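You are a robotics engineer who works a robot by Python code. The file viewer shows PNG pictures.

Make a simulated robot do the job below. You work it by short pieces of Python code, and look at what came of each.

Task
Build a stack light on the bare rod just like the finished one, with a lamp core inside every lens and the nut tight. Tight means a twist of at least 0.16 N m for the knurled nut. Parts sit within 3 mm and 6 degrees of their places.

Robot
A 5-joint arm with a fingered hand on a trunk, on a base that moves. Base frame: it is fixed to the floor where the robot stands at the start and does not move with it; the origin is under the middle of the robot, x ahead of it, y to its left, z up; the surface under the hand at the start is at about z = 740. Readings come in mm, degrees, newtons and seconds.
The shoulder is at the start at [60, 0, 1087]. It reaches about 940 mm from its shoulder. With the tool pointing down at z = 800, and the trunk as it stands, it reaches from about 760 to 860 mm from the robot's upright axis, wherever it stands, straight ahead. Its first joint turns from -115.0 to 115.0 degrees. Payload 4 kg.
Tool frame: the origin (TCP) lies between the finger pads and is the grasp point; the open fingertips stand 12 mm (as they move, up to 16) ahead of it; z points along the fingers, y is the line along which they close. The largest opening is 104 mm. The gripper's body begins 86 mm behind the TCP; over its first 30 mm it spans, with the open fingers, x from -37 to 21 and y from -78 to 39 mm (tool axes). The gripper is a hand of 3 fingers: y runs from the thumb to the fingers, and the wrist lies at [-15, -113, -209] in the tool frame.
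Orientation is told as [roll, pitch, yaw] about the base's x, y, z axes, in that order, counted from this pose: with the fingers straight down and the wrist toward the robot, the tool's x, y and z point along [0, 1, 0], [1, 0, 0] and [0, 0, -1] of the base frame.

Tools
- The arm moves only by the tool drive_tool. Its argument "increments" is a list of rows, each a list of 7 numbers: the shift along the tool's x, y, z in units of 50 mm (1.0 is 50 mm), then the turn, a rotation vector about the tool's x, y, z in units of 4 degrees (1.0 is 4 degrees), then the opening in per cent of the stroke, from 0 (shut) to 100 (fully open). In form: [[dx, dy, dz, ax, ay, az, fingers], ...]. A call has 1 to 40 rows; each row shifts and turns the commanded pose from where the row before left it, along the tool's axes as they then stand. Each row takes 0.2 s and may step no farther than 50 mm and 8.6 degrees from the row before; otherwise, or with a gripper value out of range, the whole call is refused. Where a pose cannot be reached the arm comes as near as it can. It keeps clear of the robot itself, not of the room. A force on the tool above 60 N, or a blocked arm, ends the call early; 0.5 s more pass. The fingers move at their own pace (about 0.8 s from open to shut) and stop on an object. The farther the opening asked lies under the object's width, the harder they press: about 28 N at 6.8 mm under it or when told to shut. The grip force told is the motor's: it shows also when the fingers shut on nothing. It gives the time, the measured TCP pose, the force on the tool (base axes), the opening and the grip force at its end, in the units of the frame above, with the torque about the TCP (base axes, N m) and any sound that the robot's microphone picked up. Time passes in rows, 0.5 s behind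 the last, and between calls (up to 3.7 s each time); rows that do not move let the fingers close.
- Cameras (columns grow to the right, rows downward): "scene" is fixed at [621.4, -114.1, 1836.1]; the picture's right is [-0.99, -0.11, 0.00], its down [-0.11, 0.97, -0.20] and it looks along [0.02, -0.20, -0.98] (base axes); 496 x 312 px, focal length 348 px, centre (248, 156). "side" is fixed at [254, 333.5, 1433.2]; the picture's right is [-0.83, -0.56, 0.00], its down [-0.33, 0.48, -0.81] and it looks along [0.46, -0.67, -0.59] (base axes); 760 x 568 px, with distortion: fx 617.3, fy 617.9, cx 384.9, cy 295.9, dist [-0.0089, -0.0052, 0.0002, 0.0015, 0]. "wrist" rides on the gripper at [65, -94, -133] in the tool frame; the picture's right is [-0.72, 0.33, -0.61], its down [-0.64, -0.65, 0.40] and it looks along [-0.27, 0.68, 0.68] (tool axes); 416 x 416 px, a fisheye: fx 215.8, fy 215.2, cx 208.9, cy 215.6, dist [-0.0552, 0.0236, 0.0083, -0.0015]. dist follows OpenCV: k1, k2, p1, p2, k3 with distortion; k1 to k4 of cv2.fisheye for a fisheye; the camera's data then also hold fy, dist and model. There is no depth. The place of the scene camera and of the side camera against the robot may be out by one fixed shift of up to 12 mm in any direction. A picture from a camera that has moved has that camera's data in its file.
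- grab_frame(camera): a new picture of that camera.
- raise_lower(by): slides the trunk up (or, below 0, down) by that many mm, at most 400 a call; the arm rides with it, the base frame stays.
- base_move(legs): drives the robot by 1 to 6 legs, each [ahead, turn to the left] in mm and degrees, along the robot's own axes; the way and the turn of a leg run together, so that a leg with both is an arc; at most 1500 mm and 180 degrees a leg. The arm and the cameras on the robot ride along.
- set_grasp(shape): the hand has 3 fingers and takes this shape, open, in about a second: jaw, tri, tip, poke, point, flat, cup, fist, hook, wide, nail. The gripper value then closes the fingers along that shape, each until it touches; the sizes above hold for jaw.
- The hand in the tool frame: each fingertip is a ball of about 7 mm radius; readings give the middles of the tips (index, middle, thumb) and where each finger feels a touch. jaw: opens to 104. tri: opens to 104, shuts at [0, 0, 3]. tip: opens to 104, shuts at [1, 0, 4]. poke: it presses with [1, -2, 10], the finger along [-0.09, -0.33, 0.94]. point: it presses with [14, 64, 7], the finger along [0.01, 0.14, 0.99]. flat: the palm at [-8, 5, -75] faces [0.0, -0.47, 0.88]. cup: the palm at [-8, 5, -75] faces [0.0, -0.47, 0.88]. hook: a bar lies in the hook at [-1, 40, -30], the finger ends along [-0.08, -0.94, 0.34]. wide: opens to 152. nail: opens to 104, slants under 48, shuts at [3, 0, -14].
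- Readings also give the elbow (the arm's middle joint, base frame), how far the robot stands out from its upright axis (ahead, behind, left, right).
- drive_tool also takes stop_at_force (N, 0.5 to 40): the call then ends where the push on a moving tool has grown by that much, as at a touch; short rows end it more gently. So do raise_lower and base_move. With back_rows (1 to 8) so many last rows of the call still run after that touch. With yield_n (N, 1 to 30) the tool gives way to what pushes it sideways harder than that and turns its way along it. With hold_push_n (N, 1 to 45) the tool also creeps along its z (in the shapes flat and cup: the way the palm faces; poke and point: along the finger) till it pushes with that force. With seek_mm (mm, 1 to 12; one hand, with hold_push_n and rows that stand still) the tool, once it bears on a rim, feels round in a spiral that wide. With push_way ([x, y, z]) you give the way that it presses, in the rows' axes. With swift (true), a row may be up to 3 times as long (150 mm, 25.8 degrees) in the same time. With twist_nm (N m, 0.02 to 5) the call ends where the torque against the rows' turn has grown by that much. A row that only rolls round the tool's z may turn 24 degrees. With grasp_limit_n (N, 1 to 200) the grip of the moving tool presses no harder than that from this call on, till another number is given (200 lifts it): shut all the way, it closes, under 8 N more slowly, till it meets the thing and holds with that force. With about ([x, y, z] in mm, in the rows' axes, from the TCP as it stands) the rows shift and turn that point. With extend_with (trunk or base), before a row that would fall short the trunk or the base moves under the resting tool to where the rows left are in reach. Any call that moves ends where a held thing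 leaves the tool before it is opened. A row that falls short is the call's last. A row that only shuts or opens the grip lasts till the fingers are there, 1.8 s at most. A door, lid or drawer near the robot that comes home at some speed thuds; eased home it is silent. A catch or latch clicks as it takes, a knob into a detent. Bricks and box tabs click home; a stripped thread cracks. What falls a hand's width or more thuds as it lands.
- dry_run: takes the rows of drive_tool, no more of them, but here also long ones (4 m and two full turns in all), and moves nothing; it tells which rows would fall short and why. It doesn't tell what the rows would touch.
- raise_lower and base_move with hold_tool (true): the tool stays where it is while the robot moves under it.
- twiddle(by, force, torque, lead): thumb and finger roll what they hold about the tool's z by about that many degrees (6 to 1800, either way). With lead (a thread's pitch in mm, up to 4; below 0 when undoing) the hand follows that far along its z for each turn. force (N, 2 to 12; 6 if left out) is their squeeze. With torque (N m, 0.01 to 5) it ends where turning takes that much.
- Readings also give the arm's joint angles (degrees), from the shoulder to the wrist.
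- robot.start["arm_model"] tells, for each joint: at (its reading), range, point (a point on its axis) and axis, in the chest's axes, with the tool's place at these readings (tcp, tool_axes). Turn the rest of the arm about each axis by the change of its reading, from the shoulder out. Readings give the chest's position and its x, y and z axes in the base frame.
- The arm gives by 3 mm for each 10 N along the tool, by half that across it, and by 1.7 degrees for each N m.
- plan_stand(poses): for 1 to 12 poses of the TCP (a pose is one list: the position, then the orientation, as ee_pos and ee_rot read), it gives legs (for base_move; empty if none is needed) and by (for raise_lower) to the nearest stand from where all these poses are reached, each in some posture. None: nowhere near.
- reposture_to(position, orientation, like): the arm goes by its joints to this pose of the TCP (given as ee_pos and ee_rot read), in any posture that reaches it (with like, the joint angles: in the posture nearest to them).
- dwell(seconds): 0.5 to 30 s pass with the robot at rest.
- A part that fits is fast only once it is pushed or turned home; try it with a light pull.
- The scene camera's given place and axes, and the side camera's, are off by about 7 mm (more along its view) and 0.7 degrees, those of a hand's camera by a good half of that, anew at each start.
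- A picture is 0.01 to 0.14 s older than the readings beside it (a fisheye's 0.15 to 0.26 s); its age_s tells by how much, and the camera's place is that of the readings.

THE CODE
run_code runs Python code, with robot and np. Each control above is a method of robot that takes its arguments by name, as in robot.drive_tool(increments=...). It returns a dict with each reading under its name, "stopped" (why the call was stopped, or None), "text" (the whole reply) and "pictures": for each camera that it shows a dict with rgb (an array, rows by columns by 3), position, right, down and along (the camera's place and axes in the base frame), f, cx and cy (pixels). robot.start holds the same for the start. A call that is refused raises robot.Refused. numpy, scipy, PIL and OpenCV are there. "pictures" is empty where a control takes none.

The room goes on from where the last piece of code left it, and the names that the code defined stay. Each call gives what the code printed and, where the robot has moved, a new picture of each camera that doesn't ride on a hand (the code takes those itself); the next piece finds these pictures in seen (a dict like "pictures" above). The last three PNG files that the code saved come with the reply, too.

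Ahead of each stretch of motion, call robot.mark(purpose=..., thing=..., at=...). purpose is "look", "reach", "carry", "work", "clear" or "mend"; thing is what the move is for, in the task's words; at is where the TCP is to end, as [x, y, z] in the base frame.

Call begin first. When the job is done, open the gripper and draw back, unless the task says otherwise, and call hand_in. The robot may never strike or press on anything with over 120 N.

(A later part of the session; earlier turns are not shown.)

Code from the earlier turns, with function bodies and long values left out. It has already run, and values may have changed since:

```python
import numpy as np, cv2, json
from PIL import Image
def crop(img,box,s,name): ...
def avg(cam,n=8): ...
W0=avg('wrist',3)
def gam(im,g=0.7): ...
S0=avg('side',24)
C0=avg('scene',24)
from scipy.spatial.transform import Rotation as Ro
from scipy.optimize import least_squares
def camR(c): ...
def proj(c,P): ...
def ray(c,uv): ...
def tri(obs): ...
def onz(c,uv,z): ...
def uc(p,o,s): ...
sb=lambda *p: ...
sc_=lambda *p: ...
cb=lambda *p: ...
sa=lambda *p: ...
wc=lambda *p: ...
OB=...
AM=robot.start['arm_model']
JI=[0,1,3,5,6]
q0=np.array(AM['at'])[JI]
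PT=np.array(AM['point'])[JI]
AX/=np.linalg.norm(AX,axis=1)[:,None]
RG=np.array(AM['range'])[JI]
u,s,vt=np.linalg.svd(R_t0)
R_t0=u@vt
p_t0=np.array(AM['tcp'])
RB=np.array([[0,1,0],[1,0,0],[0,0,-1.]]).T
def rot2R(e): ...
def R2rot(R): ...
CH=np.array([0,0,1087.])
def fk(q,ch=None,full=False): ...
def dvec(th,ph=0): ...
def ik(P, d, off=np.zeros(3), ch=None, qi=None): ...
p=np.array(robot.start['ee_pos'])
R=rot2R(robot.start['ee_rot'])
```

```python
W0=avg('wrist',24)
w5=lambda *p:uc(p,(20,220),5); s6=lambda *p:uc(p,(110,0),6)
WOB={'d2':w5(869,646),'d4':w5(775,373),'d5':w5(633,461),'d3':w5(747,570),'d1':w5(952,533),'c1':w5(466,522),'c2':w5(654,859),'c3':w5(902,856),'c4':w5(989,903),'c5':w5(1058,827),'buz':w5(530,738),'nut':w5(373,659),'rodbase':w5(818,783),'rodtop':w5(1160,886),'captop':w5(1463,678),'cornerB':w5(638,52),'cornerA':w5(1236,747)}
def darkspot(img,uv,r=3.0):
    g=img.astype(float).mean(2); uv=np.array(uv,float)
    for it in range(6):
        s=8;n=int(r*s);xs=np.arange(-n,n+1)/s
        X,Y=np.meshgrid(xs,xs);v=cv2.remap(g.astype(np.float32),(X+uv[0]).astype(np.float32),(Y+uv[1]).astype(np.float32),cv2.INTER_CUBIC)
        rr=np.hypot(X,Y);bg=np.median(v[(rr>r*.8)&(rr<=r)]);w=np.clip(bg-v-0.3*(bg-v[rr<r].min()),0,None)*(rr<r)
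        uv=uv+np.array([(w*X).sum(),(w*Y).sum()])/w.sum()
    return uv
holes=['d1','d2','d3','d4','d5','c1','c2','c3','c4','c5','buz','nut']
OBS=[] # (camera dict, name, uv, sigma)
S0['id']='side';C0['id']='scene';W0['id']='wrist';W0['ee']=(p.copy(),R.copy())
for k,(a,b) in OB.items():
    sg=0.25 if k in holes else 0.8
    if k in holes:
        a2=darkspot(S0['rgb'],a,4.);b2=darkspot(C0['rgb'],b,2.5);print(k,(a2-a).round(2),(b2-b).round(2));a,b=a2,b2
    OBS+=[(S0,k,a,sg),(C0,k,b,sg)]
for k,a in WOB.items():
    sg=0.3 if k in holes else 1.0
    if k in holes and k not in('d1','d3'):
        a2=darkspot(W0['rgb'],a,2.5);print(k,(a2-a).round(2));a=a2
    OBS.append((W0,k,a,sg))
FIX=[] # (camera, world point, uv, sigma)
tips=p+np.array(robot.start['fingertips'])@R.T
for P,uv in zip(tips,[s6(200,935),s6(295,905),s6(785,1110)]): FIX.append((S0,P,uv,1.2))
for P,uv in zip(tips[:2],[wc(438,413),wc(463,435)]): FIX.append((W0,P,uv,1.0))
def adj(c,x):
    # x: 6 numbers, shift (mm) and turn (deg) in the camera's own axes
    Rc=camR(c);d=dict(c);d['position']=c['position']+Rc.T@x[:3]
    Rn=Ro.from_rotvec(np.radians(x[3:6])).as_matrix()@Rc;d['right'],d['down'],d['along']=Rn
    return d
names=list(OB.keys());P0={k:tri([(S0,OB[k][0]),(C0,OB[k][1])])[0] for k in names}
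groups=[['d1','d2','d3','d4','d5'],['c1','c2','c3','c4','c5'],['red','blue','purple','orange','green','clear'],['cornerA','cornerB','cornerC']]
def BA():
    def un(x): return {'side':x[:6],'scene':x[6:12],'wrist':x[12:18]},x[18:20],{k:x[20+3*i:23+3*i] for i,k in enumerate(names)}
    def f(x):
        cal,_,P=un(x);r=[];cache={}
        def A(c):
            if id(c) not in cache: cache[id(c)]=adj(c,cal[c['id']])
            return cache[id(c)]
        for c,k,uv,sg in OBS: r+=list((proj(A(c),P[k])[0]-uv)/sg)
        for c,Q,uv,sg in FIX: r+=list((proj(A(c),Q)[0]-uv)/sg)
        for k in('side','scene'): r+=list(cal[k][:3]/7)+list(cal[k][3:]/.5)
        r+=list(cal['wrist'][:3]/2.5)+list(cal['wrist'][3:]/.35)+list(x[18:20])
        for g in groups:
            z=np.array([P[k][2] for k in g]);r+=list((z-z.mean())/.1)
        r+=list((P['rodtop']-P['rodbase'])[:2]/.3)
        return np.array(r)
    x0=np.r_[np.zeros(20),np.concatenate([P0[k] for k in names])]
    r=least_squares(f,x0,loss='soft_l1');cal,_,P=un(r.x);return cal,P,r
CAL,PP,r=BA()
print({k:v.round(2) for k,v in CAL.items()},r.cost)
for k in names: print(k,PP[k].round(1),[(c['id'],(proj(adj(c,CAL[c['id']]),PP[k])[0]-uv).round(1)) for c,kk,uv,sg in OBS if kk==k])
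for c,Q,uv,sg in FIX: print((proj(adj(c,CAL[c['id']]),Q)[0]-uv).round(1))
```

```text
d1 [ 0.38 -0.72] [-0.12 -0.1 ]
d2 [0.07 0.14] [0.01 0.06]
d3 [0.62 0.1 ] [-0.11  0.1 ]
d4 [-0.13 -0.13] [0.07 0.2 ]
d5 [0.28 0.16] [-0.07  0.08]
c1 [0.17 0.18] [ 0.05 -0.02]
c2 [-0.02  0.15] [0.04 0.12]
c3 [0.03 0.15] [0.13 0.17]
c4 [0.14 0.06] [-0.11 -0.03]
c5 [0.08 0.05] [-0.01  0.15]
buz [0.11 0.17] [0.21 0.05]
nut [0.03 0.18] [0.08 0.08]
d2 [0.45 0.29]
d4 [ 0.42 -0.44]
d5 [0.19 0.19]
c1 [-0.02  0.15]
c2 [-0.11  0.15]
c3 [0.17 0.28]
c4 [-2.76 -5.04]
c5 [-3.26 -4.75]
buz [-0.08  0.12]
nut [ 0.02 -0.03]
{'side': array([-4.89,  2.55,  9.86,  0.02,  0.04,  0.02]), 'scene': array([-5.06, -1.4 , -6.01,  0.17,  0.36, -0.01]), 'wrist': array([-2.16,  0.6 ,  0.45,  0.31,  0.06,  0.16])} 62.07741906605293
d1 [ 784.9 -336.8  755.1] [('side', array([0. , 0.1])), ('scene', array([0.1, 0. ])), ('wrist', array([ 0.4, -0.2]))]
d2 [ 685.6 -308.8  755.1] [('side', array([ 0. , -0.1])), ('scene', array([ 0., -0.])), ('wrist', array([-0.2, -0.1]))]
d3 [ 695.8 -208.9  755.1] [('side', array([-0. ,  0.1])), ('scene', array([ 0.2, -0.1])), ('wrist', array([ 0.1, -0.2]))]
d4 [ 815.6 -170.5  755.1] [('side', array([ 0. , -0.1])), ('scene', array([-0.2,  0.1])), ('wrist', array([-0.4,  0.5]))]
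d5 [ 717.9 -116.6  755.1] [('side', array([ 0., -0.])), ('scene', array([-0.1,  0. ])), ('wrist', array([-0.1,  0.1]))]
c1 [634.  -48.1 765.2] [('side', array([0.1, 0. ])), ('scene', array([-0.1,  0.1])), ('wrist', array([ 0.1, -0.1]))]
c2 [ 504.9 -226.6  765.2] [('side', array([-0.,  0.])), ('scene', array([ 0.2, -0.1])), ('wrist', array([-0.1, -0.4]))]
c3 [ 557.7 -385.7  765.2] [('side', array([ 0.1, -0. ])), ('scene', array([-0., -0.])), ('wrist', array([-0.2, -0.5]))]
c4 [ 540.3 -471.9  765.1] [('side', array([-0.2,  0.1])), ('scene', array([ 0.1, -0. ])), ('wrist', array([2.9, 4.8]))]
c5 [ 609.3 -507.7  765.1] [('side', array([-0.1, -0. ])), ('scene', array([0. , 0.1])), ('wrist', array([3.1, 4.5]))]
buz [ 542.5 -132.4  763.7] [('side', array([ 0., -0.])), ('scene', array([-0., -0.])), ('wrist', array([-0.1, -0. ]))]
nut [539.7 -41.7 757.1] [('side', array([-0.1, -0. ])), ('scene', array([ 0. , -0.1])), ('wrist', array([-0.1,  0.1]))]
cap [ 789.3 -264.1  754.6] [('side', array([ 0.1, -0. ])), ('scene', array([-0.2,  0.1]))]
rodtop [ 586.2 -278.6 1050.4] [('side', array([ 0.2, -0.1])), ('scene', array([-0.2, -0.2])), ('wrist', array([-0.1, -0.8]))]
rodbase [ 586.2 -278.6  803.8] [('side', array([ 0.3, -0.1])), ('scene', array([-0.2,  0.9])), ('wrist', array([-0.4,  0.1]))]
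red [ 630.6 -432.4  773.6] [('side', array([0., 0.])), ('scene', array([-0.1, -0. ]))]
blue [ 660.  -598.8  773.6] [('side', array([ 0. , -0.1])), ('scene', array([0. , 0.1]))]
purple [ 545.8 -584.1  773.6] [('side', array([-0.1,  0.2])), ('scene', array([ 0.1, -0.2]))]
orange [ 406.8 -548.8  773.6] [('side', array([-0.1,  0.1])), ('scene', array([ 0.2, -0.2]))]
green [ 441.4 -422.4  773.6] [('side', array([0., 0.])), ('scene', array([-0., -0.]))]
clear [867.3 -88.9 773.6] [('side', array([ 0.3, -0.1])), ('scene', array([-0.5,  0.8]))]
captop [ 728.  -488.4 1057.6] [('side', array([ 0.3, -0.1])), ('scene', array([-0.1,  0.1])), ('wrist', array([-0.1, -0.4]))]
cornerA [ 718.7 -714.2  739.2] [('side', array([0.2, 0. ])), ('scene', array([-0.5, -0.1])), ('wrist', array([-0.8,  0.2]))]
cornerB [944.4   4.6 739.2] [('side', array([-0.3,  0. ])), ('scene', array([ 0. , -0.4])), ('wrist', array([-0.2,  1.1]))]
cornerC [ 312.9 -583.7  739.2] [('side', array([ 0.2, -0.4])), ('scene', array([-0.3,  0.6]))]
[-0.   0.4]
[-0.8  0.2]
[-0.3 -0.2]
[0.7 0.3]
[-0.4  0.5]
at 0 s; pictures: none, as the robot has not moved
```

```python
OBS=[o for o in OBS if not(o[0]['id']=='wrist' and o[1] in('c4','c5'))]
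CAL,PP,r=BA();print({k:v.round(2) for k,v in CAL.items()},r.cost)
for k in names: print(k,PP[k].round(1))
def cc(c): return adj(c,CAL[c['id']])
def circ(C,r,n=np.array([0,0,1.]),N=72):
    n=np.array(n,float);a=np.cross(n,[1,0.01,0]);a/=np.linalg.norm(a);b=np.cross(n,a);t=np.linspace(0,2*np.pi,N+1)
    return np.array(C)+r*(np.outer(np.cos(t),a)+np.outer(np.sin(t),b))
def view(c,ctr,half,s,curves=(),g=.6,cal=True,pts=()):
    k=cc(c) if cal else c
    uv=proj(k,ctr)[0] if len(ctr)==3 else np.array(ctr,float)
    hx,hy=(half,half) if np.isscalar(half) else half
    x0=int(round(uv[0]-hx));y0=int(round(uv[1]-hy))
    M=np.array([[1/s,0,x0+.5/s-.5],[0,1/s,y0+.5/s-.5]])
    im=cv2.warpAffine(gam(c['rgb'],g),M,(int(2*hx*s),int(2*hy*s)),flags=cv2.INTER_CUBIC|cv2.WARP_INVERSE_MAP)
    cols=[(0,255,0),(255,0,255),(0,255,255),(255,255,0),(255,80,0),(255,255,255)]
    for i,cv in enumerate(curves):
        u=(proj(k,cv)-[x0,y0]+.5)*s-.5
        for w in u: cv2.circle(im,tuple(np.round(w*16).astype(int)),16,cols[i%6],-1,cv2.LINE_AA,4)
    for i,P in enumerate(pts):
        w=(proj(k,P)[0]-[x0,y0]+.5)*s-.5;cv2.drawMarker(im,tuple(np.round(w).astype(int)),cols[i%6],cv2.MARKER_CROSS,9,1)
    view.o=(x0,y0,s)
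    return im
def save(name,*ims):
    h=max(i.shape[0] for i in ims);Image.fromarray(np.hstack([np.pad(i,((0,h-i.shape[0]),(0,4),(0,0))) for i in ims])).save(name)
def at(k,z): return np.array([PP[k][0],PP[k][1],z])
ZT=739.6
save('a.png',view(S0,at('d5',748),26,14,g=.45),view(S0,at('d5',748),26,14,[circ(at('d5',755.1),23),circ(at('d5',751),27.5),circ(at('d5',744),27.5),circ(at('d5',755.1),4,N=20)],g=.45))
save('b.png',view(S0,at('c1',752),18,14,[circ(at('c1',765.2),12),circ(at('c1',ZT),12)]),view(S0,at('nut',750),18,14,[circ(at('nut',757.1),13),circ(at('nut',ZT),13)]),view(S0,at('cap',750),12,21,[circ(at('cap',754.6),8),circ(at('cap',ZT),8)]))
save('c.png',view(S0,at('green',757),26,10,[circ(at('green',773.6),27.5),circ(at('green',ZT),27.5)]),view(S0,at('buz',752),26,10,[circ(at('buz',763.7),28),circ(at('buz',ZT),28)]),view(S0,at('rodbase',780),34,8,[circ(at('rodbase',803.8),23),circ(at('rodbase',799),27.5),circ(at('rodbase',775),27.5),circ(at('rodbase',ZT+5),40)],g=.45))
```

```text
{'side': array([-4.77,  2.98,  8.46,  0.01,  0.05, -0.  ]), 'scene': array([-4.8 , -0.4 , -6.55,  0.2 ,  0.32, -0.02]), 'wrist': array([-1.38,  1.13,  0.09,  0.27,  0.25,  0.09])} 12.855520336447132
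d1 [ 783.6 -335.   756.4]
d2 [ 684.4 -306.9  756.4]
d3 [ 694.6 -207.2  756.4]
d4 [ 814.2 -168.8  756.4]
d5 [ 716.7 -115.   756.4]
c1 [632.9 -46.6 766.6]
c2 [ 503.8 -224.9  766.6]
c3 [ 556.6 -383.7  766.6]
c4 [ 539.  -470.1  766.6]
c5 [ 608.  -505.8  766.5]
buz [ 541.5 -130.9  764.9]
nut [538.7 -40.2 758.4]
cap [ 788.  -262.4  756. ]
rodtop [ 585.3 -277.1 1051.1]
rodbase [ 585.3 -277.1  804.7]
red [ 629.4 -430.5  774.9]
blue [ 658.8 -596.7  774.9]
purple [ 544.6 -582.   774.9]
orange [ 405.8 -546.7  774.9]
green [ 440.4 -420.4  774.9]
clear [866.  -87.5 774.9]
captop [ 726.9 -486.7 1058.2]
cornerA [ 717.3 -711.7  740.5]
cornerB [942.9   6.  740.5]
cornerC [ 312.  -581.4  740.5]
at 0 s; pictures: a.png, b.png, c.png
```

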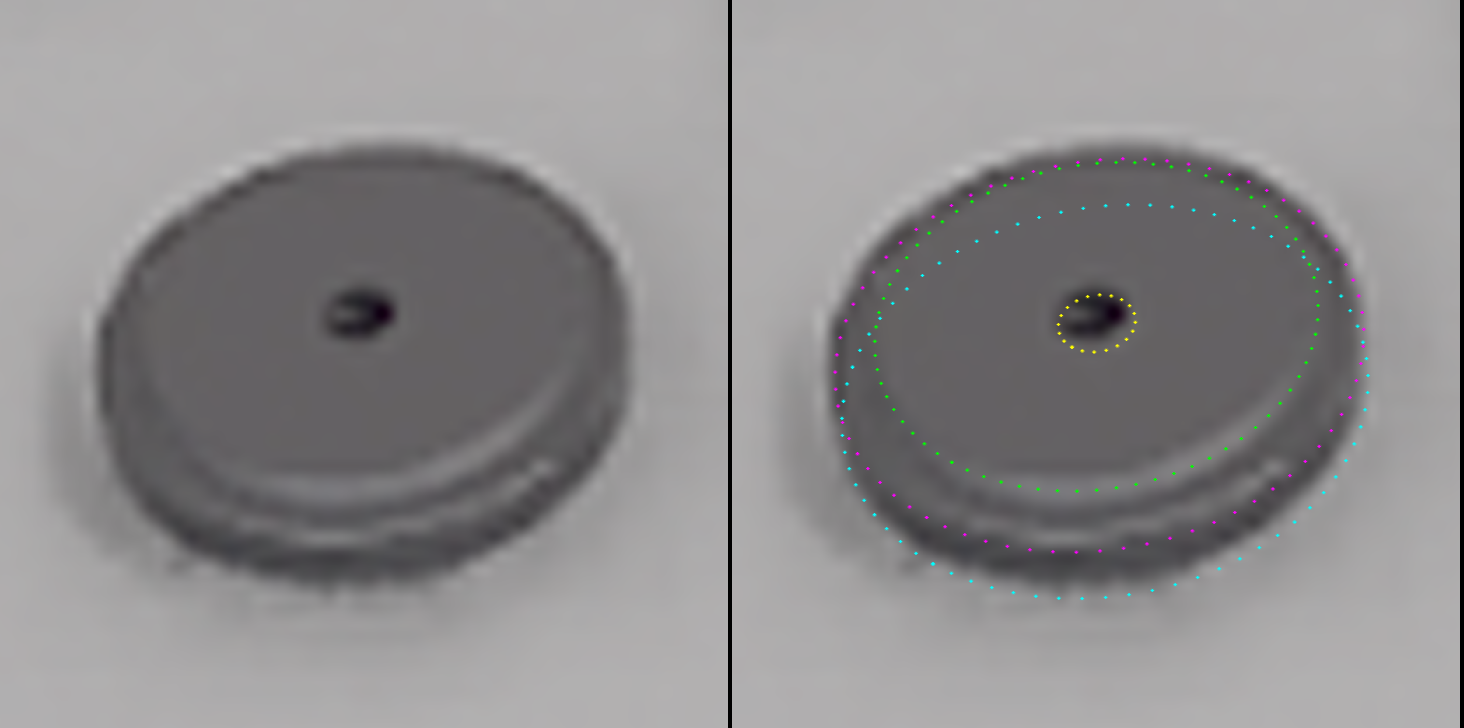

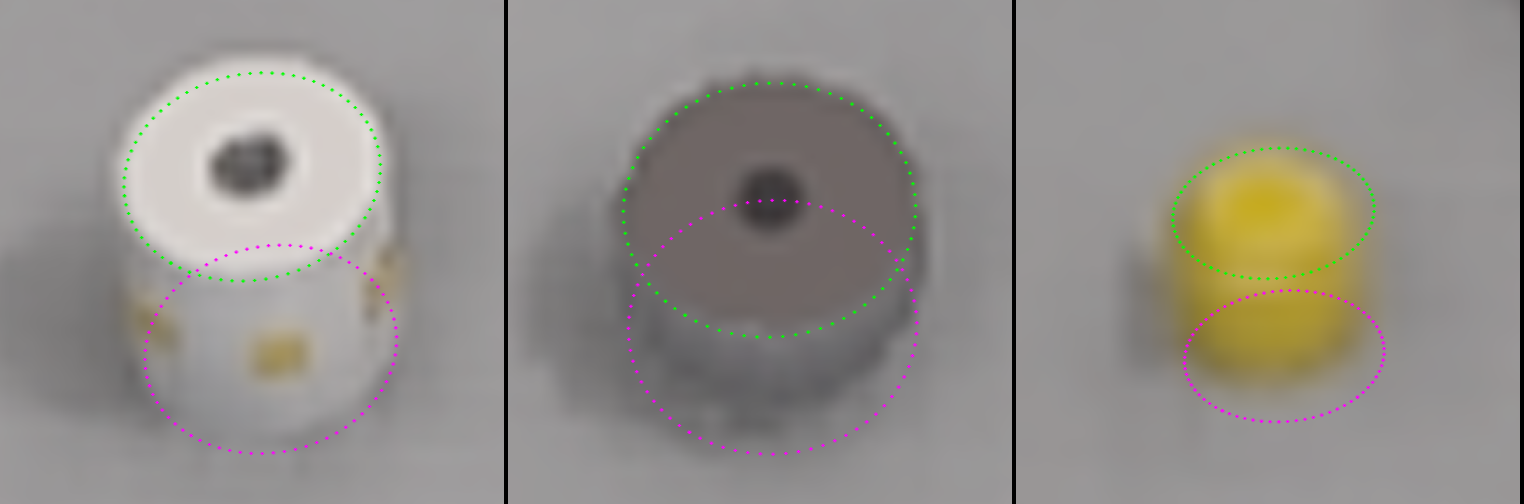

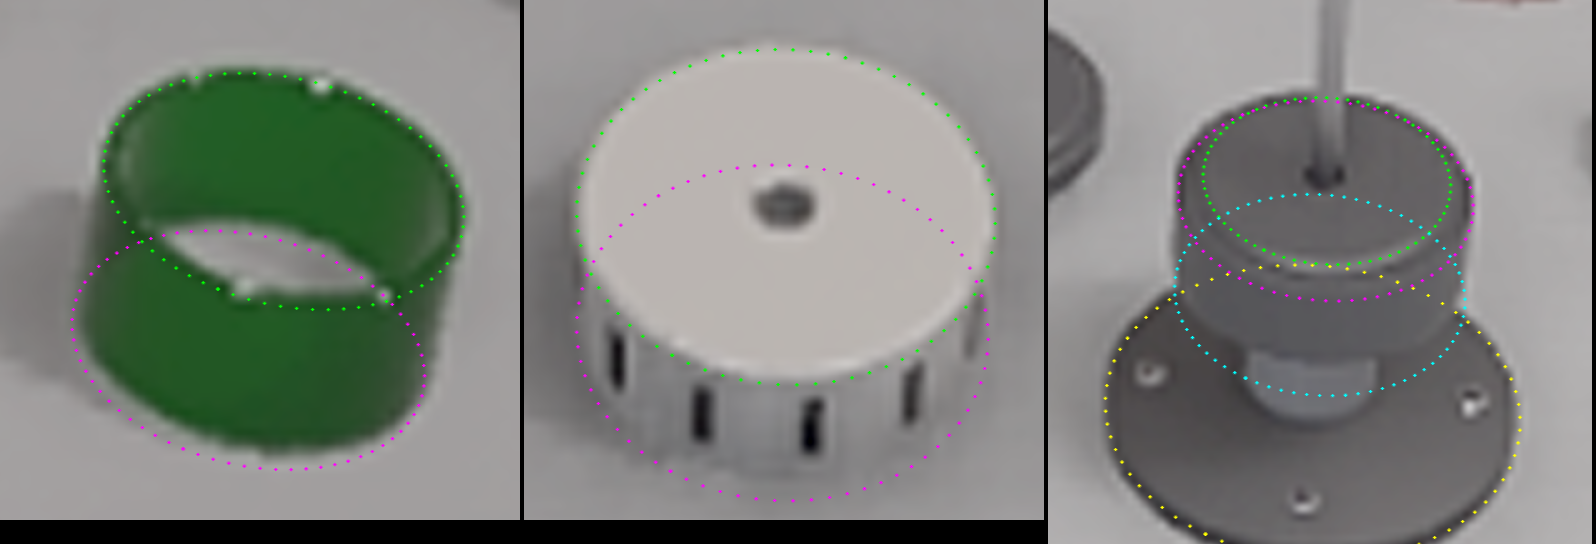

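```python
ZT=741.5
PP['fin']=np.array([PP['captop'][0],PP['captop'][1],ZT])
z0=800.5
cur=[circ(at('fin',z0),28)]
for i in range(5): cur+=[circ(at('fin',z0+38*i+32),28,N=40),circ(at('fin',z0+38*i+38),28,N=40)]
save('a.png',view(S0,at('fin',910),(28,92),7,g=.5),view(S0,at('fin',910),(28,92),7,cur+[circ(at('fin',z0+190+24),28)],g=.5))
T=lambda v:p+np.array(v,float)@R.T
ax_t=R_t0.T@AX[4]; wr_t=R_t0.T@(PT[3]-p_t0);print(ax_t,wr_t)
cur=[circ(T(wr_t+ax_t*s),r_,R@ax_t) for s,r_ in((100,45),(80,45),(60,45))]
def seg(a,b,n=15): return np.linspace(a,b,n)
box=np.vstack([seg(T([x,y,z]),T([x2,y2,z2])) for (x,y,z),(x2,y2,z2) in [((21,-78,-86),(21,39,-86)),((-37,-78,-86),(-37,39,-86)),((21,39,-86),(-37,39,-86)),((21,-78,-86),(-37,-78,-86)),((21,39,-86),(21,39,-116))]])
save('b.png',view(S0,(205,100),(100,100),5,cur+[box,seg(T([0,0,0]),T([0,0,-100]))],g=.5,pts=[T([65,-94,-133])]))
save('c.png',view(C0,(300,280),(196,32),4,cur+[box],g=.5,pts=[T([65,-94,-133]),T(wr_t)]))
for uv in [(0,480),(130,405),(360,305),(700,290)]: print(onz(cc(S0),uv,0).round())
for uv in [(296,0),(277,50),(163,285),(150,310)]: print(onz(cc(C0),uv,0).round(),onz(cc(C0),uv,80).round())
```

```text
[-4.00466445e-05  6.01838369e-01  7.98617916e-01] [ -15.0917436  -113.42877016 -209.18301407]
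[1769.   41.    0.]
[1707. -351.    0.]
[ 1416. -1191.     0.]
[  353. -2035.     0.]
[  498. -1454.     0.] [  504. -1396.    80.]
[  580. -1120.     0.] [  582. -1076.    80.]
[1030.  222.    0.] [1012.  207.   80.]
[1075.  346.    0.] [1056.  326.   80.]
at 0 s; pictures: a.png, b.png, c.png
```

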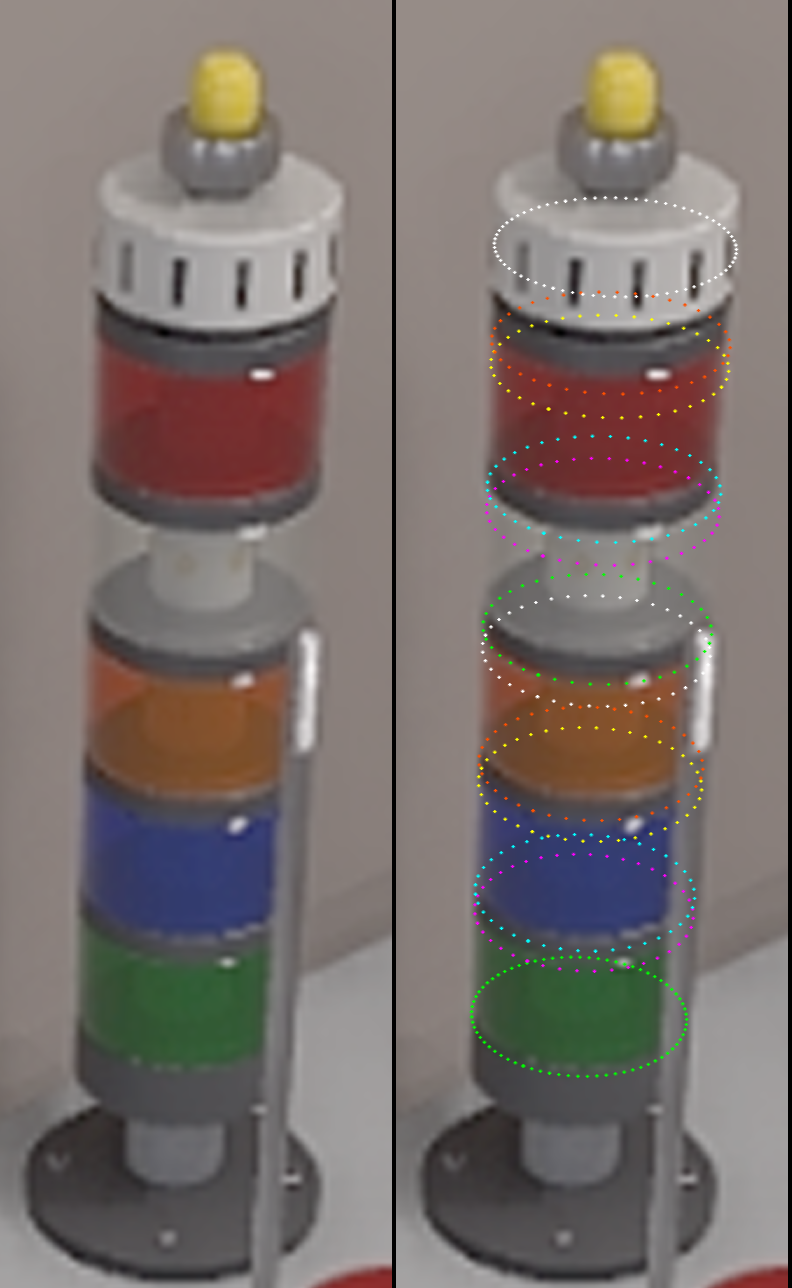

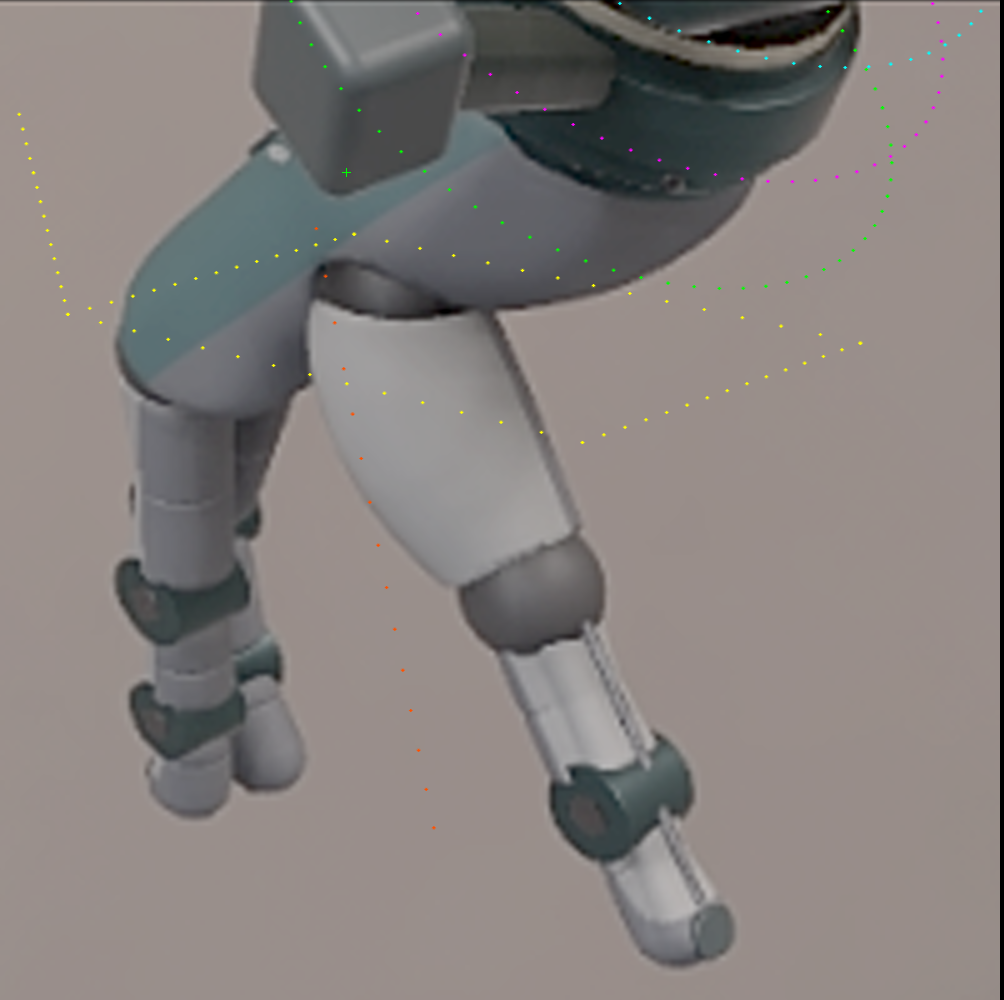

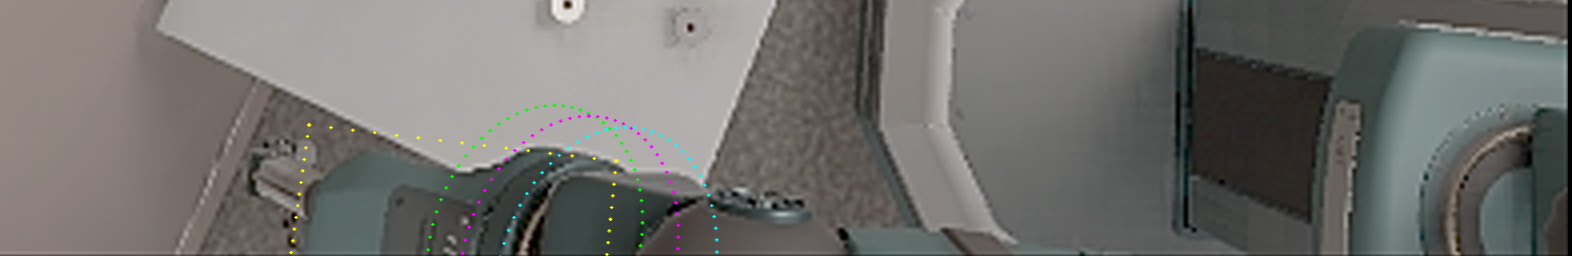

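```python
def ontool(c,uv,ee,x):
    p_,R_=ee;o=R_.T@(c['position']-p_);d=R_.T@ray(c,uv);return o+d*(x-o[0])/d[0]
k=cc(S0);b5=lambda *a:uc(a,(105,0),5)
for n,uv,x in[('iMCP',(180,370),12),('iPIP',(182,600),10),('iDIP',(190,720),8),('itip',(190,778),6),('tCMC',(380,295),3),('tMCP',(532,590),2),('tIP',(620,800),1),('ttip',(675,925),0)]:
    print(n,ontool(k,b5(*uv),(p,R),x).round())
def hand_spheres(w):
    y=w/2+7;S=[]
    def cap(a,b,ra,rb,n=5):
        for t in np.linspace(0,1,n): S.append(np.r_[np.array(a)*(1-t)+np.array(b)*t,ra*(1-t)+rb*t])
    for xb,xt in((13,6),(-17,-11)):
        pip=((xb+xt)/2+1,35+y*0.45,-36)
        cap((xb,30,-80),pip,11,12);cap(pip,(xt,y,4),12,7.5)
    mcp=(2,-22-y*0.4,-45)
    cap((3,-22,-88),mcp,16,11);cap(mcp,(0,-y,3),11,8)
    for x in(-17,1):
        cap((x,22,-92),(x,-45,-118),20,24)
    cap(wr_t+ax_t*95,wr_t,37,42,6)
    S.append(np.r_[70,-103,-142,24]);cap((65,-100,-140),(15,-80,-160),12,12)
    return np.array(S)
WN=np.array([0.948,-0.318]);WD=912
def clear(q,w,ch=None,skip=(),top=None,xy=np.zeros(2)):
    p_,R_,pts=fk(q,ch,True);H=hand_spheres(w);C=p_+H[:,:3]@R_.T;r=H[:,3]
    fa=np.linspace(pts[3],pts[2],10);C=np.vstack([C,fa]);r=np.r_[r,np.linspace(42,55,10)]
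    def cyl(c,rad,zt):
        dh=np.maximum(np.hypot(*(C[:,:2]-c[:2]).T)-rad,-5);dz=C[:,2]-zt
        return (np.where(dz>0,np.hypot(np.maximum(dh,0),dz),dh)-r).min()
    o={'rod':cyl(PP['rodtop'],3,1052),'fin':min(cyl(PP['fin'],28,1028),cyl(PP['fin'],13,1060)),'wall':(WD-C[:,:2]@WN-r).min()}
    if 'stack' not in skip: o['stack']=cyl(PP['rodtop'],28,top or 806)
    o['parts']=min([cyl(PP[n],RAD[n],PP[n][2]) for n in RAD if n not in skip]+[999])
    return o
RAD={n:28 for n in groups[0]+groups[2]+['buz']};RAD.update({n:13 for n in groups[1]+['nut']});RAD['cap']=8
def table(ch,ths=(-40,-22,0,32,45)):
    for n in RAD:
        if n=='purple':continue
        s=n.ljust(7)
        for th in ths:
            z=ZT+(10 if n[0]=='d' or n in('cap','nut') else 20)
            p_,R_,q,e=ik(at(n,z),dvec(th),ch=ch);o=clear(q,2*RAD[n]+16,ch,skip=(n,));m=min(o,key=o.get)
            s+=f' | {th}: '+('unreach' if e>.5 else f'{m} {o[m]:.0f}').ljust(10)
        print(s)
table(CH)
```

```text
iMCP [ 12.  26. -77.]
iPIP [ 10.  43. -35.]
iDIP [  8.  52. -11.]
itip [ 6. 59.  3.]
tCMC [  3. -16. -93.]
tMCP [  2. -39. -51.]
tIP [  1. -51. -18.]
ttip [  0. -58.   3.]
d1      | -40: rod -37    | -22: rod -36    | 0: rod -24    | 32: rod -4     | 45: rod 1     
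d2      | -40: rod -24    | -22: rod -31    | 0: rod -40    | 32: rod -12    | 45: rod -4    
d3      | -40: parts 5    | -22: parts 21   | 0: parts 41   | 32: parts 20   | 45: parts 6   
d4      | -40: parts 24   | -22: wall 26    | 0: wall 19    | 32: parts -3   | 45: parts -6  
d5      | -40: parts 7    | -22: parts 28   | 0: parts 26   | 32: parts 37   | 45: parts 20  
red     | -40: parts -1   | -22: parts 11   | 0: rod 8      | 32: stack 26   | 45: parts 23  
blue    | -40: parts 33   | -22: unreach    | 0: unreach    | 32: unreach    | 45: fin 16    
orange  | -40: parts 52   | -22: parts 55   | 0: parts 65   | 32: parts 50   | 45: parts 42  
green   | -40: parts 34   | -22: parts 34   | 0: parts 41   | 32: parts 40   | 45: parts 38  
clear   | -40: wall 12    | -22: wall 0     | 0: unreach    | 32: wall 19    | 45: parts 21  
buz     | -40: parts 24   | -22: parts 44   | 0: parts 66   | 32: parts 43   | 45: parts 27  
c1      | -40: parts 40   | -22: parts 34   | 0: parts 38   | 32: parts 44   | 45: parts 37  
c2      | -40: stack 36   | -22: stack 20   | 0: stack 9    | 32: parts 25   | 45: parts 12  
c3      | -40: parts 15   | -22: parts 20   | 0: parts 9    | 32: parts 19   | 45: stack -0  
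c4      | -40: parts 32   | -22: parts 25   | 0: parts 19   | 32: parts 7    | 45: parts 4   
c5      | -40: parts 4    | -22: parts 20   | 0: parts 23   | 32: parts 20   | 45: parts 4   
nut     | -40: parts -4   | -22: parts 13   | 0: parts 28   | 32: parts 43   | 45: parts 38  
cap     | -40: parts -4   | -22: parts 2    | 0: parts 22   | 32: parts 21   | 45: parts 9
at 0 s; pictures: none, as the robot has not moved
```

```python
import itertools,time
def best(n,ch,ths):
    z=ZT+(10 if n[0]=='d' or n in('cap','nut') else 20);out=[]
    for th in ths:
        P=at(n,z);qi=q0+np.array([-np.degrees(np.arctan2(P[1]-ch[1],P[0]-60-ch[0])),20,10,-30,-th*1.4])
        p_,R_,q,e=ik(P,dvec(th),ch=ch,qi=qi)
        if e>.5 or q[2]<20: out.append(-99);continue
        o=clear(q,2*RAD[n]+16,ch,skip=(n,));o['parts']+=10;out.append(min(o.values()))
    i=int(np.argmax(out));return f'{n}:{out[i]:.0f}({ths[i]})',out[i]
t0=time.time()
for dx,dy in[(60,0),(40,-60),(20,-120),(0,-180),(-20,-240),(-20,-300),(-50,-360),(-70,-450),(100,100),(120,180),(60,-60),(40,-120),(20,-180),(80,40),(30,60),(50,-200)]:
    ch=np.array([dx,dy,1087.])
    res=[best(n,ch,(-22,32)) for n in('d1','d2','d3','d4','d5','red','blue','clear','c3','c5','cap')]
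    print(dx,dy,'edge',round(466-(dx*.953-dy*.303)),' '.join(r[0] for r in res))
print(time.time()-t0)
```

```text
60 0 edge 409 d1:1(32) d2:-8(32) d3:31(32) d4:26(-22) d5:48(32) red:21(32) blue:29(-22) clear:19(32) c3:25(-22) c5:29(-22) cap:32(32)
40 -60 edge 410 d1:-17(32) d2:-18(32) d3:27(32) d4:24(-22) d5:44(32) red:30(32) blue:36(-22) clear:21(32) c3:30(-22) c5:31(-22) cap:29(32)
20 -120 edge 411 d1:-27(-22) d2:-16(-22) d3:23(32) d4:23(-22) d5:40(32) red:38(32) blue:44(-22) clear:23(32) c3:27(-22) c5:33(-22) cap:18(32)
0 -180 edge 411 d1:-9(-22) d2:-6(-22) d3:21(32) d4:21(-22) d5:37(32) red:41(32) blue:50(-22) clear:25(32) c3:24(-22) c5:35(-22) cap:1(32)
-20 -240 edge 412 d1:-0(-22) d2:-2(-22) d3:18(32) d4:16(-22) d5:34(32) red:44(32) blue:47(-22) clear:-99(-22) c3:22(-22) c5:31(-22) cap:-16(32)
-20 -300 edge 394 d1:-1(-22) d2:-3(-22) d3:17(32) d4:11(32) d5:32(32) red:45(32) blue:44(-22) clear:-99(-22) c3:21(-22) c5:29(-22) cap:-29(-22)
-50 -360 edge 405 d1:6(32) d2:-4(-22) d3:14(32) d4:14(32) d5:31(-22) red:44(32) blue:41(-22) clear:-99(-22) c3:20(-22) c5:26(-22) cap:-13(-22)
-70 -450 edge 396 d1:10(32) d2:-5(32) d3:-0(32) d4:-99(-22) d5:28(32) red:38(32) blue:37(-22) clear:-99(-22) c3:15(-22) c5:25(-22) cap:11(-22)
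100 100 edge 401 d1:2(32) d2:9(32) d3:39(32) d4:31(-22) d5:50(32) red:17(-22) blue:-99(-22) clear:15(32) c3:24(32) c5:26(-22) cap:32(32)
120 180 edge 406 d1:14(-22) d2:19(32) d3:41(32) d4:35(-22) d5:46(32) red:15(-22) blue:-99(-22) clear:10(32) c3:23(32) c5:25(32) cap:29(32)
60 -60 edge 391 d1:-15(32) d2:-17(32) d3:27(32) d4:24(-22) d5:44(32) red:28(32) blue:34(-22) clear:21(32) c3:30(-22) c5:30(-22) cap:30(32)
40 -120 edge 392 d1:-28(-22) d2:-17(-22) d3:23(32) d4:23(-22) d5:40(32) red:37(32) blue:42(-22) clear:23(32) c3:27(-22) c5:32(-22) cap:19(32)
20 -180 edge 392 d1:-10(-22) d2:-6(-22) d3:21(32) d4:21(-22) d5:37(32) red:40(32) blue:50(-22) clear:25(32) c3:25(-22) c5:35(-22) cap:1(32)
80 40 edge 402 d1:5(32) d2:-1(32) d3:35(32) d4:28(-22) d5:51(32) red:18(-22) blue:28(32) clear:17(32) c3:24(32) c5:28(-22) cap:34(32)
30 60 edge 456 d1:5(32) d2:-2(32) d3:35(32) d4:28(-22) d5:51(32) red:19(-22) blue:-99(-22) clear:17(32) c3:23(32) c5:29(-22) cap:34(32)
50 -200 edge 358 d1:-7(-22) d2:-4(-22) d3:20(32) d4:21(-22) d5:35(32) red:41(32) blue:50(-22) clear:26(32) c3:24(-22) c5:35(-22) cap:-4(32)
9.797613143920898
at 0 s; pictures: none, as the robot has not moved
```

```python
CHR=np.eye(3)
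def rod_(ax,a):
    K=np.array([[0,-ax[2],ax[1]],[ax[2],0,-ax[0]],[-ax[1],ax[0],0]]);return np.eye(3)+np.sin(a)*K+(1-np.cos(a))*K@K
def fk(q,ch=None,full=False):
    c,Rc=(CH,CHR) if ch is None else ch
    R=Rc.copy();t=c.copy();pts=[]
    for i in range(5):
        pts.append(R@PT[i]+t)
        Ri=rod_(AX[i],np.radians(q[i]-q0[i]))
        t=t+R@(PT[i]-Ri@PT[i]);R=R@Ri
    if full: return R@p_t0+t,R@R_t0,pts
    return R@p_t0+t,R@R_t0
def ik(P,d,off=np.zeros(3),ch=None,qi=None):
    c,Rc=(CH,CHR) if ch is None else ch
    if qi is None:
        L=Rc.T@(P-c);th=np.degrees(np.arctan2(d[0],d[2]))
        qi=np.array([-np.degrees(np.arctan2(L[1],L[0]-60)),40,90,0,-1.4*th])
    def f(q):
        p,R=fk(q,ch);return np.r_[p+R@off-P,200*(R@d-[0,0,-1])]
    lo=RG[:,0].copy();lo[2]=14
    r=least_squares(f,np.clip(qi,lo+.1,RG[:,1]-.1),bounds=(lo,RG[:,1]))
    p,R=fk(r.x,ch);return p,R,r.x,np.linalg.norm(r.fun)
def stand(x,y,h,z=1087.): return (np.array([x,y,z],float),Ro.from_euler('z',h,degrees=True).as_matrix())
ORDER=['c2','green','d2','c3','blue','d1','c4','orange','d3','c5','clear','d4','c1','red','d5','buz','nut','cap']
def best(n,ch,ths):
    i=ORDER.index(n);top=[806+40*(i//3),806+40*(i//3)+10,834+40*(i//3)][i%3] if i<15 else 1030
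    z=ZT+(10 if n[0]=='d' or n in('cap','nut') else 20);out=[]
    for th in ths:
        p_,R_,q,e=ik(at(n,z),dvec(th),ch=ch)
        if e>.5 or q[2]<25 or q[2]>143: out.append((-99,'reach'));continue
        o=clear(q,2*RAD[n]+16,ch,skip=ORDER[:i+1],top=top);o['parts']+=10;m=min(o,key=o.get);out.append((o[m],m))
    return n+':'+'/'.join(f'{v:.0f}{m[0]}' for v,m in out)
for x,y,h in[(150,110,-45),(160,150,-50),(170,190,-55),(140,70,-40),(130,130,-45),(180,240,-55),(200,300,-55)]:
    ch=stand(x,y,h)
    print(x,y,h,'edge',round(466-(x*.953-y*.303)),' '.join(best(n,ch,(-22,32)) for n in ORDER))
```

```text
150 110 -45 edge 356 c2:32s/24s green:46p/51p d2:-31r/8r c3:7r/6s blue:16f/28f d1:-7r/3w c4:42p/20p orange:114p/54p d3:23s/38p c5:25p/25s clear:3w/16w d4:30w/34w c1:49p/53p red:9s/-24s d5:95p/69p buz:44p/-99r nut:-99r/-99r cap:15s/32w
160 150 -50 edge 359 c2:35s/22s green:47p/49p d2:-27r/11s c3:2r/5s blue:-99r/-99r d1:2r/1w c4:42p/21p orange:115p/54p d3:27s/41p c5:25p/21s clear:4w/14w d4:32w/32w c1:49p/53p red:11s/-29s d5:96p/74p buz:42p/68p nut:-99r/-99r cap:24s/31w
170 190 -55 edge 362 c2:38s/19s green:48p/48p d2:-23r/13s c3:-2r/4s blue:-99r/-99r d1:12r/0w c4:42p/22p orange:116p/54p d3:28s/41p c5:24p/17s clear:6w/12w d4:34w/30w c1:50p/53p red:12s/-29s d5:97p/79p buz:40p/70p nut:-99r/-99r cap:32s/30w
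140 70 -40 edge 354 c2:29s/28s green:45p/51p d2:-34r/2r c3:12r/7s blue:20f/28f d1:-17r/4w c4:40p/19p orange:113p/55p d3:18s/35p c5:26p/26f clear:2w/17w d4:28w/36w c1:47p/53p red:7s/-17s d5:95p/66p buz:-99r/-99r nut:-99r/-99r cap:7s/34w
130 130 -45 edge 382 c2:32s/24s green:46p/51p d2:-31r/9r c3:8r/6s blue:-99r/-99r d1:-5r/2w c4:41p/20p orange:113p/54p d3:24s/39p c5:26p/25f clear:3w/15w d4:31w/33w c1:49p/53p red:8s/-24s d5:95p/70p buz:44p/65p nut:-99r/-99r cap:17s/32w
180 240 -55 edge 367 c2:40s/16s green:49p/47p d2:-17r/17s c3:-7r/2s blue:-99r/-99r d1:21w/-1w c4:43p/24p orange:117p/53p d3:28s/40p c5:23p/13s clear:8w/9w d4:36w/28w c1:51p/54p red:5s/-33s d5:99p/88p buz:38p/67p nut:150s/-99r cap:41s/28w
200 300 -55 edge 366 c2:43s/13s green:51p/45p d2:-10r/21s c3:-13r/-0s blue:-99r/-99r d1:24w/-2w c4:43p/18s orange:119p/53p d3:28s/40p c5:-99r/-99r clear:11w/6w d4:40w/26w c1:53p/54p red:-4s/-43s d5:102p/100p buz:37p/63p nut:153s/188s cap:45w/27w
at 0 s; pictures: none, as the robot has not moved
```

```python
def hand_spheres(w):
    y=w/2+7;S=[];bend=10*(59-y)/52
    def cap(a,b,ra,rb,n=5):
        for t in np.linspace(0,1,n): S.append(np.r_[np.array(a)*(1-t)+np.array(b)*t,ra*(1-t)+rb*t])
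    for xb,xt in((13,6),(-17,-11)):
        pip=((xb+xt)/2+1,(26+y)/2+bend,-35)
        cap((xb,26,-77),pip,11,12);cap(pip,(xt,y,4),12,7.5)
    mcp=(2,-(16+y*.42)-bend*.7,-51)
    cap((3,-16,-93),mcp,15,12);cap(mcp,(0,-y,3),11,8)
    for x in(-17,1):
        cap((x,20,-90),(x*.8-3,-45,-120),20,23)
    cap(wr_t+ax_t*95,wr_t,34,42,6)
    S.append(np.r_[70,-103,-142,24]);cap((65,-100,-140),(15,-80,-160),12,12)
    return np.array(S)
class St: pass
G=St();G.p=np.array(robot.start['ee_pos']);G.R=rot2R(robot.start['ee_rot']);G.th=0.;G.op=100.;G.last=robot.start;G.top=806;G.gone=set();G.log=[];G.ph=0.
def meas(r=None):
    r=r or G.last;return np.array(r['ee_pos']),rot2R(r['ee_rot'])
def upd(r):
    global CH,CHR
    G.last=r;CH=np.array(r['chest position']);A=np.array(r['chest axes']).T;u,s,vt=np.linalg.svd(A);CHR=u@vt
def show(r):
    print({k:r[k] for k in('t','stopped','ee_pos','ee_rot','force','torque','opening','finger_force','fingertips','joint angles','chest position')})
    ex=[l for l in r['text'].split('\n') if l.split(':')[0] not in('t','ee_pos','ee_rot','force','torque','opening','finger_force','shape','fingertips','joint angles','elbow','trunk travel left (down, up)','robot x, y, heading','stands out','chest position','chest axes')]
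    print('  ',ex)
def curve(W,rad):
    # polyline with rounded corners; W rows are [x,y,z,theta,phi,opening]
    W=np.array(W,float);out=[W[0]]
    for i in range(1,len(W)-1):
        a,b,c=W[i-1],W[i],W[i+1];la=np.linalg.norm((a-b)[:3]);lc=np.linalg.norm((c-b)[:3])
        ra=min(rad,la*(.95 if i==1 else .5));rc=min(rad,lc*(.95 if i==len(W)-2 else .5))
        A=b+(a-b)*ra/la;C=b+(c-b)*rc/lc
        out+=list(np.linspace(out[-1],A,20))[1:]
        out+=[(1-t)**2*A+2*t*(1-t)*b+t*t*C for t in np.linspace(0,1,20)[1:]]
    out+=list(np.linspace(out[-1],W[-1],20))[1:]
    return np.array(out)
def plan(wps,vmax=44,acc=14,rad=60,v0=0,v1=0):
    W=[np.r_[G.p,G.th,G.ph,G.op]]
    for w in wps:
        P=np.array(w[0],float);th=w[1] if len(w)>1 and w[1] is not None else (W[-1][3],W[-1][4]);th=(th,0.) if np.isscalar(th) else th
        W.append(np.r_[P,th,w[2] if len(w)>2 else W[-1][5]])
    C=curve(W,rad);dd=np.diff(C,axis=0)
    ds=np.sqrt((dd[:,:3]**2).sum(1)+(7.5*dd[:,3])**2+(7.5*dd[:,4])**2)+1e-6;s=np.r_[0,np.cumsum(ds)];L=s[-1]
    n=1
    while True:
        k=np.arange(n)+.5;v=np.minimum(np.minimum(v0+acc*k,v1+acc*(n-k)),vmax)
        if v.sum()>=L:break
        n+=1
    ss=np.cumsum(v)*L/v.sum();X=np.stack([np.interp(ss,s,C[:,j]) for j in range(6)],1)
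    poses=[];qi=np.array(G.last['joint angles'])[JI]
    for x in X:
        p_,R_,qi,e=ik(x[:3],dvec(x[3],x[4]),qi=qi)
        if e>.3: print('unreachable',x.round(),round(e,1))
        poses.append((p_,R_,x[5],qi,x[3],x[4]))
    return poses
def rows_of(poses):
    p_,R_=G.p,G.R;rows=[]
    for P,Rn,op,*_ in poses:
        rows.append([*(R_.T@(P-p_)/50),*(Ro.from_matrix(R_.T@Rn).as_rotvec(degrees=True)/4),float(np.clip(op,0,100))]);p_,R_=P,Rn
    return [[float(v) for v in r] for r in rows]
def check(poses,skip=(),w=None,held=None):
    o={}
    for i,(P,Rn,op,q,*_) in enumerate(poses):
        c=clear(q,w or op*1.04,skip=set(skip)|G.gone,top=G.top)
        if held:
            dh=np.hypot(*(P-PP['rodtop'])[:2])-held[0]-3;c['held-rod']=max(dh,P[2]-held[1]-1052)
            c['held-fin']=max(np.hypot(*(P-PP['fin'])[:2])-held[0]-28,P[2]-held[1]-1060)
        for k,v in c.items():
            if k not in o or v<o[k][0]: o[k]=(round(float(v)),i)
    rw=np.array(rows_of(poses));print(len(poses),'rows',o,'maxrot',np.linalg.norm(rw[:,3:6],axis=1).max().round(2))
    return o
def go(poses,quiet=False,**kw):
    r=robot.drive_tool(increments=rows_of(poses),**kw);upd(r)
    G.p,G.R,G.op,_,G.th,G.ph=poses[-1]
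    pm,Rm=meas(r);G.log.append((G.p.copy(),G.R.copy(),r))
    if not quiet: show(r)
    print('   meas-cmd',(pm-G.p).round(1),Ro.from_matrix(Rm@G.R.T).as_rotvec(degrees=True).round(2))
    return r
def snap(cam,n=8):
    c=avg(cam,n);c['id']=cam;c['ee']=meas();c['cmd']=(G.p.copy(),G.R.copy());c['r']=G.last;return c
TH=-24
ps=plan([([560,-385,1160],TH,46),(at('c3',ZT+75),TH,46)],rad=150)
check(ps,skip=['c3'])
print(np.array([x[0] for x in ps]).round())
print(robot.dry_run(increments=rows_of(ps))['text'])
```

```text
21 rows {'rod': (33, 17), 'fin': (133, 14), 'wall': (202, 0), 'stack': (51, 20), 'parts': (43, 20)} maxrot 1.76
[[ 681.    7. 1203.]
 [ 676.  -11. 1201.]
 [ 667.  -40. 1198.]
 [ 656.  -76. 1194.]
 [ 644. -113. 1190.]
 [ 633. -149. 1186.]
 [ 622. -185. 1182.]
 [ 610. -222. 1178.]
 [ 599. -258. 1173.]
 [ 588. -294. 1164.]
 [ 578. -327. 1146.]
 [ 569. -355. 1119.]
 [ 563. -373. 1084.]
 [ 559. -383. 1043.]
 [ 558. -384. 1002.]
 [ 558. -384.  960.]
 [ 558. -384.  918.]
 [ 557. -384.  876.]
 [ 557. -384.  843.]
 [ 557. -384.  823.]
 [ 557. -384.  816.]]
every row is in reach
fingertips at the last pose, as now bent (base frame): [[582.0, -436.0, 816.0], [569.0, -443.0, 808.0], [535.0, -329.0, 814.0]]
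at 0 s; pictures: scene, side
```

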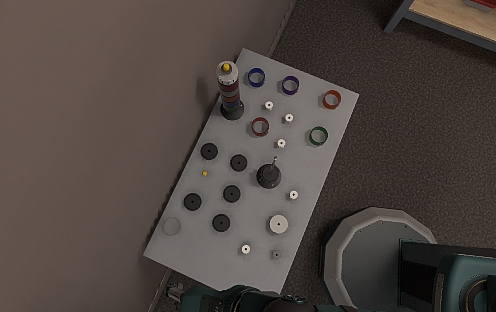

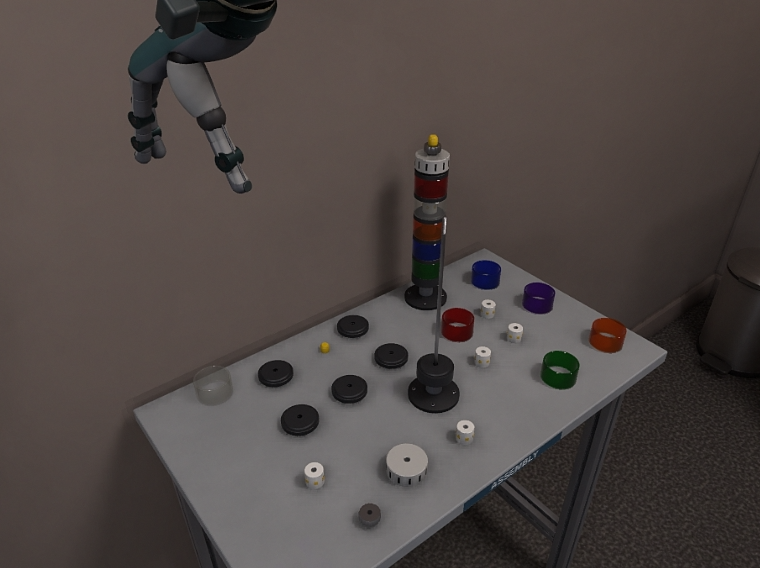

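```python
robot.mark(purpose='reach',thing='lamp core',at=list(at('c3',ZT+20)))
r=go(ps)
W1=snap('wrist');S1=snap('side');C1=snap('scene',4)
save('a.png',view(W1,(208,208),208,3,pts=[PP[k] for k in names]))
def handcurves(c,w):
    p_,R_=c['ee'];out=[]
    for s in hand_spheres(w):
        C=p_+R_@s[:3];out.append(circ(C,s[3],ray(cc(c),proj(cc(c),C)[0]),N=24))
    return [np.vstack(out)]
save('b.png',view(S1,(560,280),(150,130),4,handcurves(S1,48)))
```

```text
{'t': 4.7, 'stopped': None, 'ee_pos': [555.6, -384.6, 814.7], 'ee_rot': [23.9, 0.0, -69.2], 'force': [0.4, -0.1, -0.9], 'torque': [-0.01, 0.0, -0.01], 'opening': 47.4, 'finger_force': 0.0, 'fingertips': [[5.8, 30.9, 4.5], [-11.3, 31.4, 2.9], [0.0, -32.0, 3.3]], 'joint angles': [40.8, 46.9, 0.0, 103.8, 0.0, -13.6, 36.5], 'chest position': [-0.2, -0.2, 1087.0]}
   ["joints allow a turn about the tool's z of: [0.0, 0.0]"]
   meas-cmd [-1.  -0.9 -1.8] [-0.04  0.09 -0.13]
at 5 s; pictures: scene, side, a.png, b.png
```

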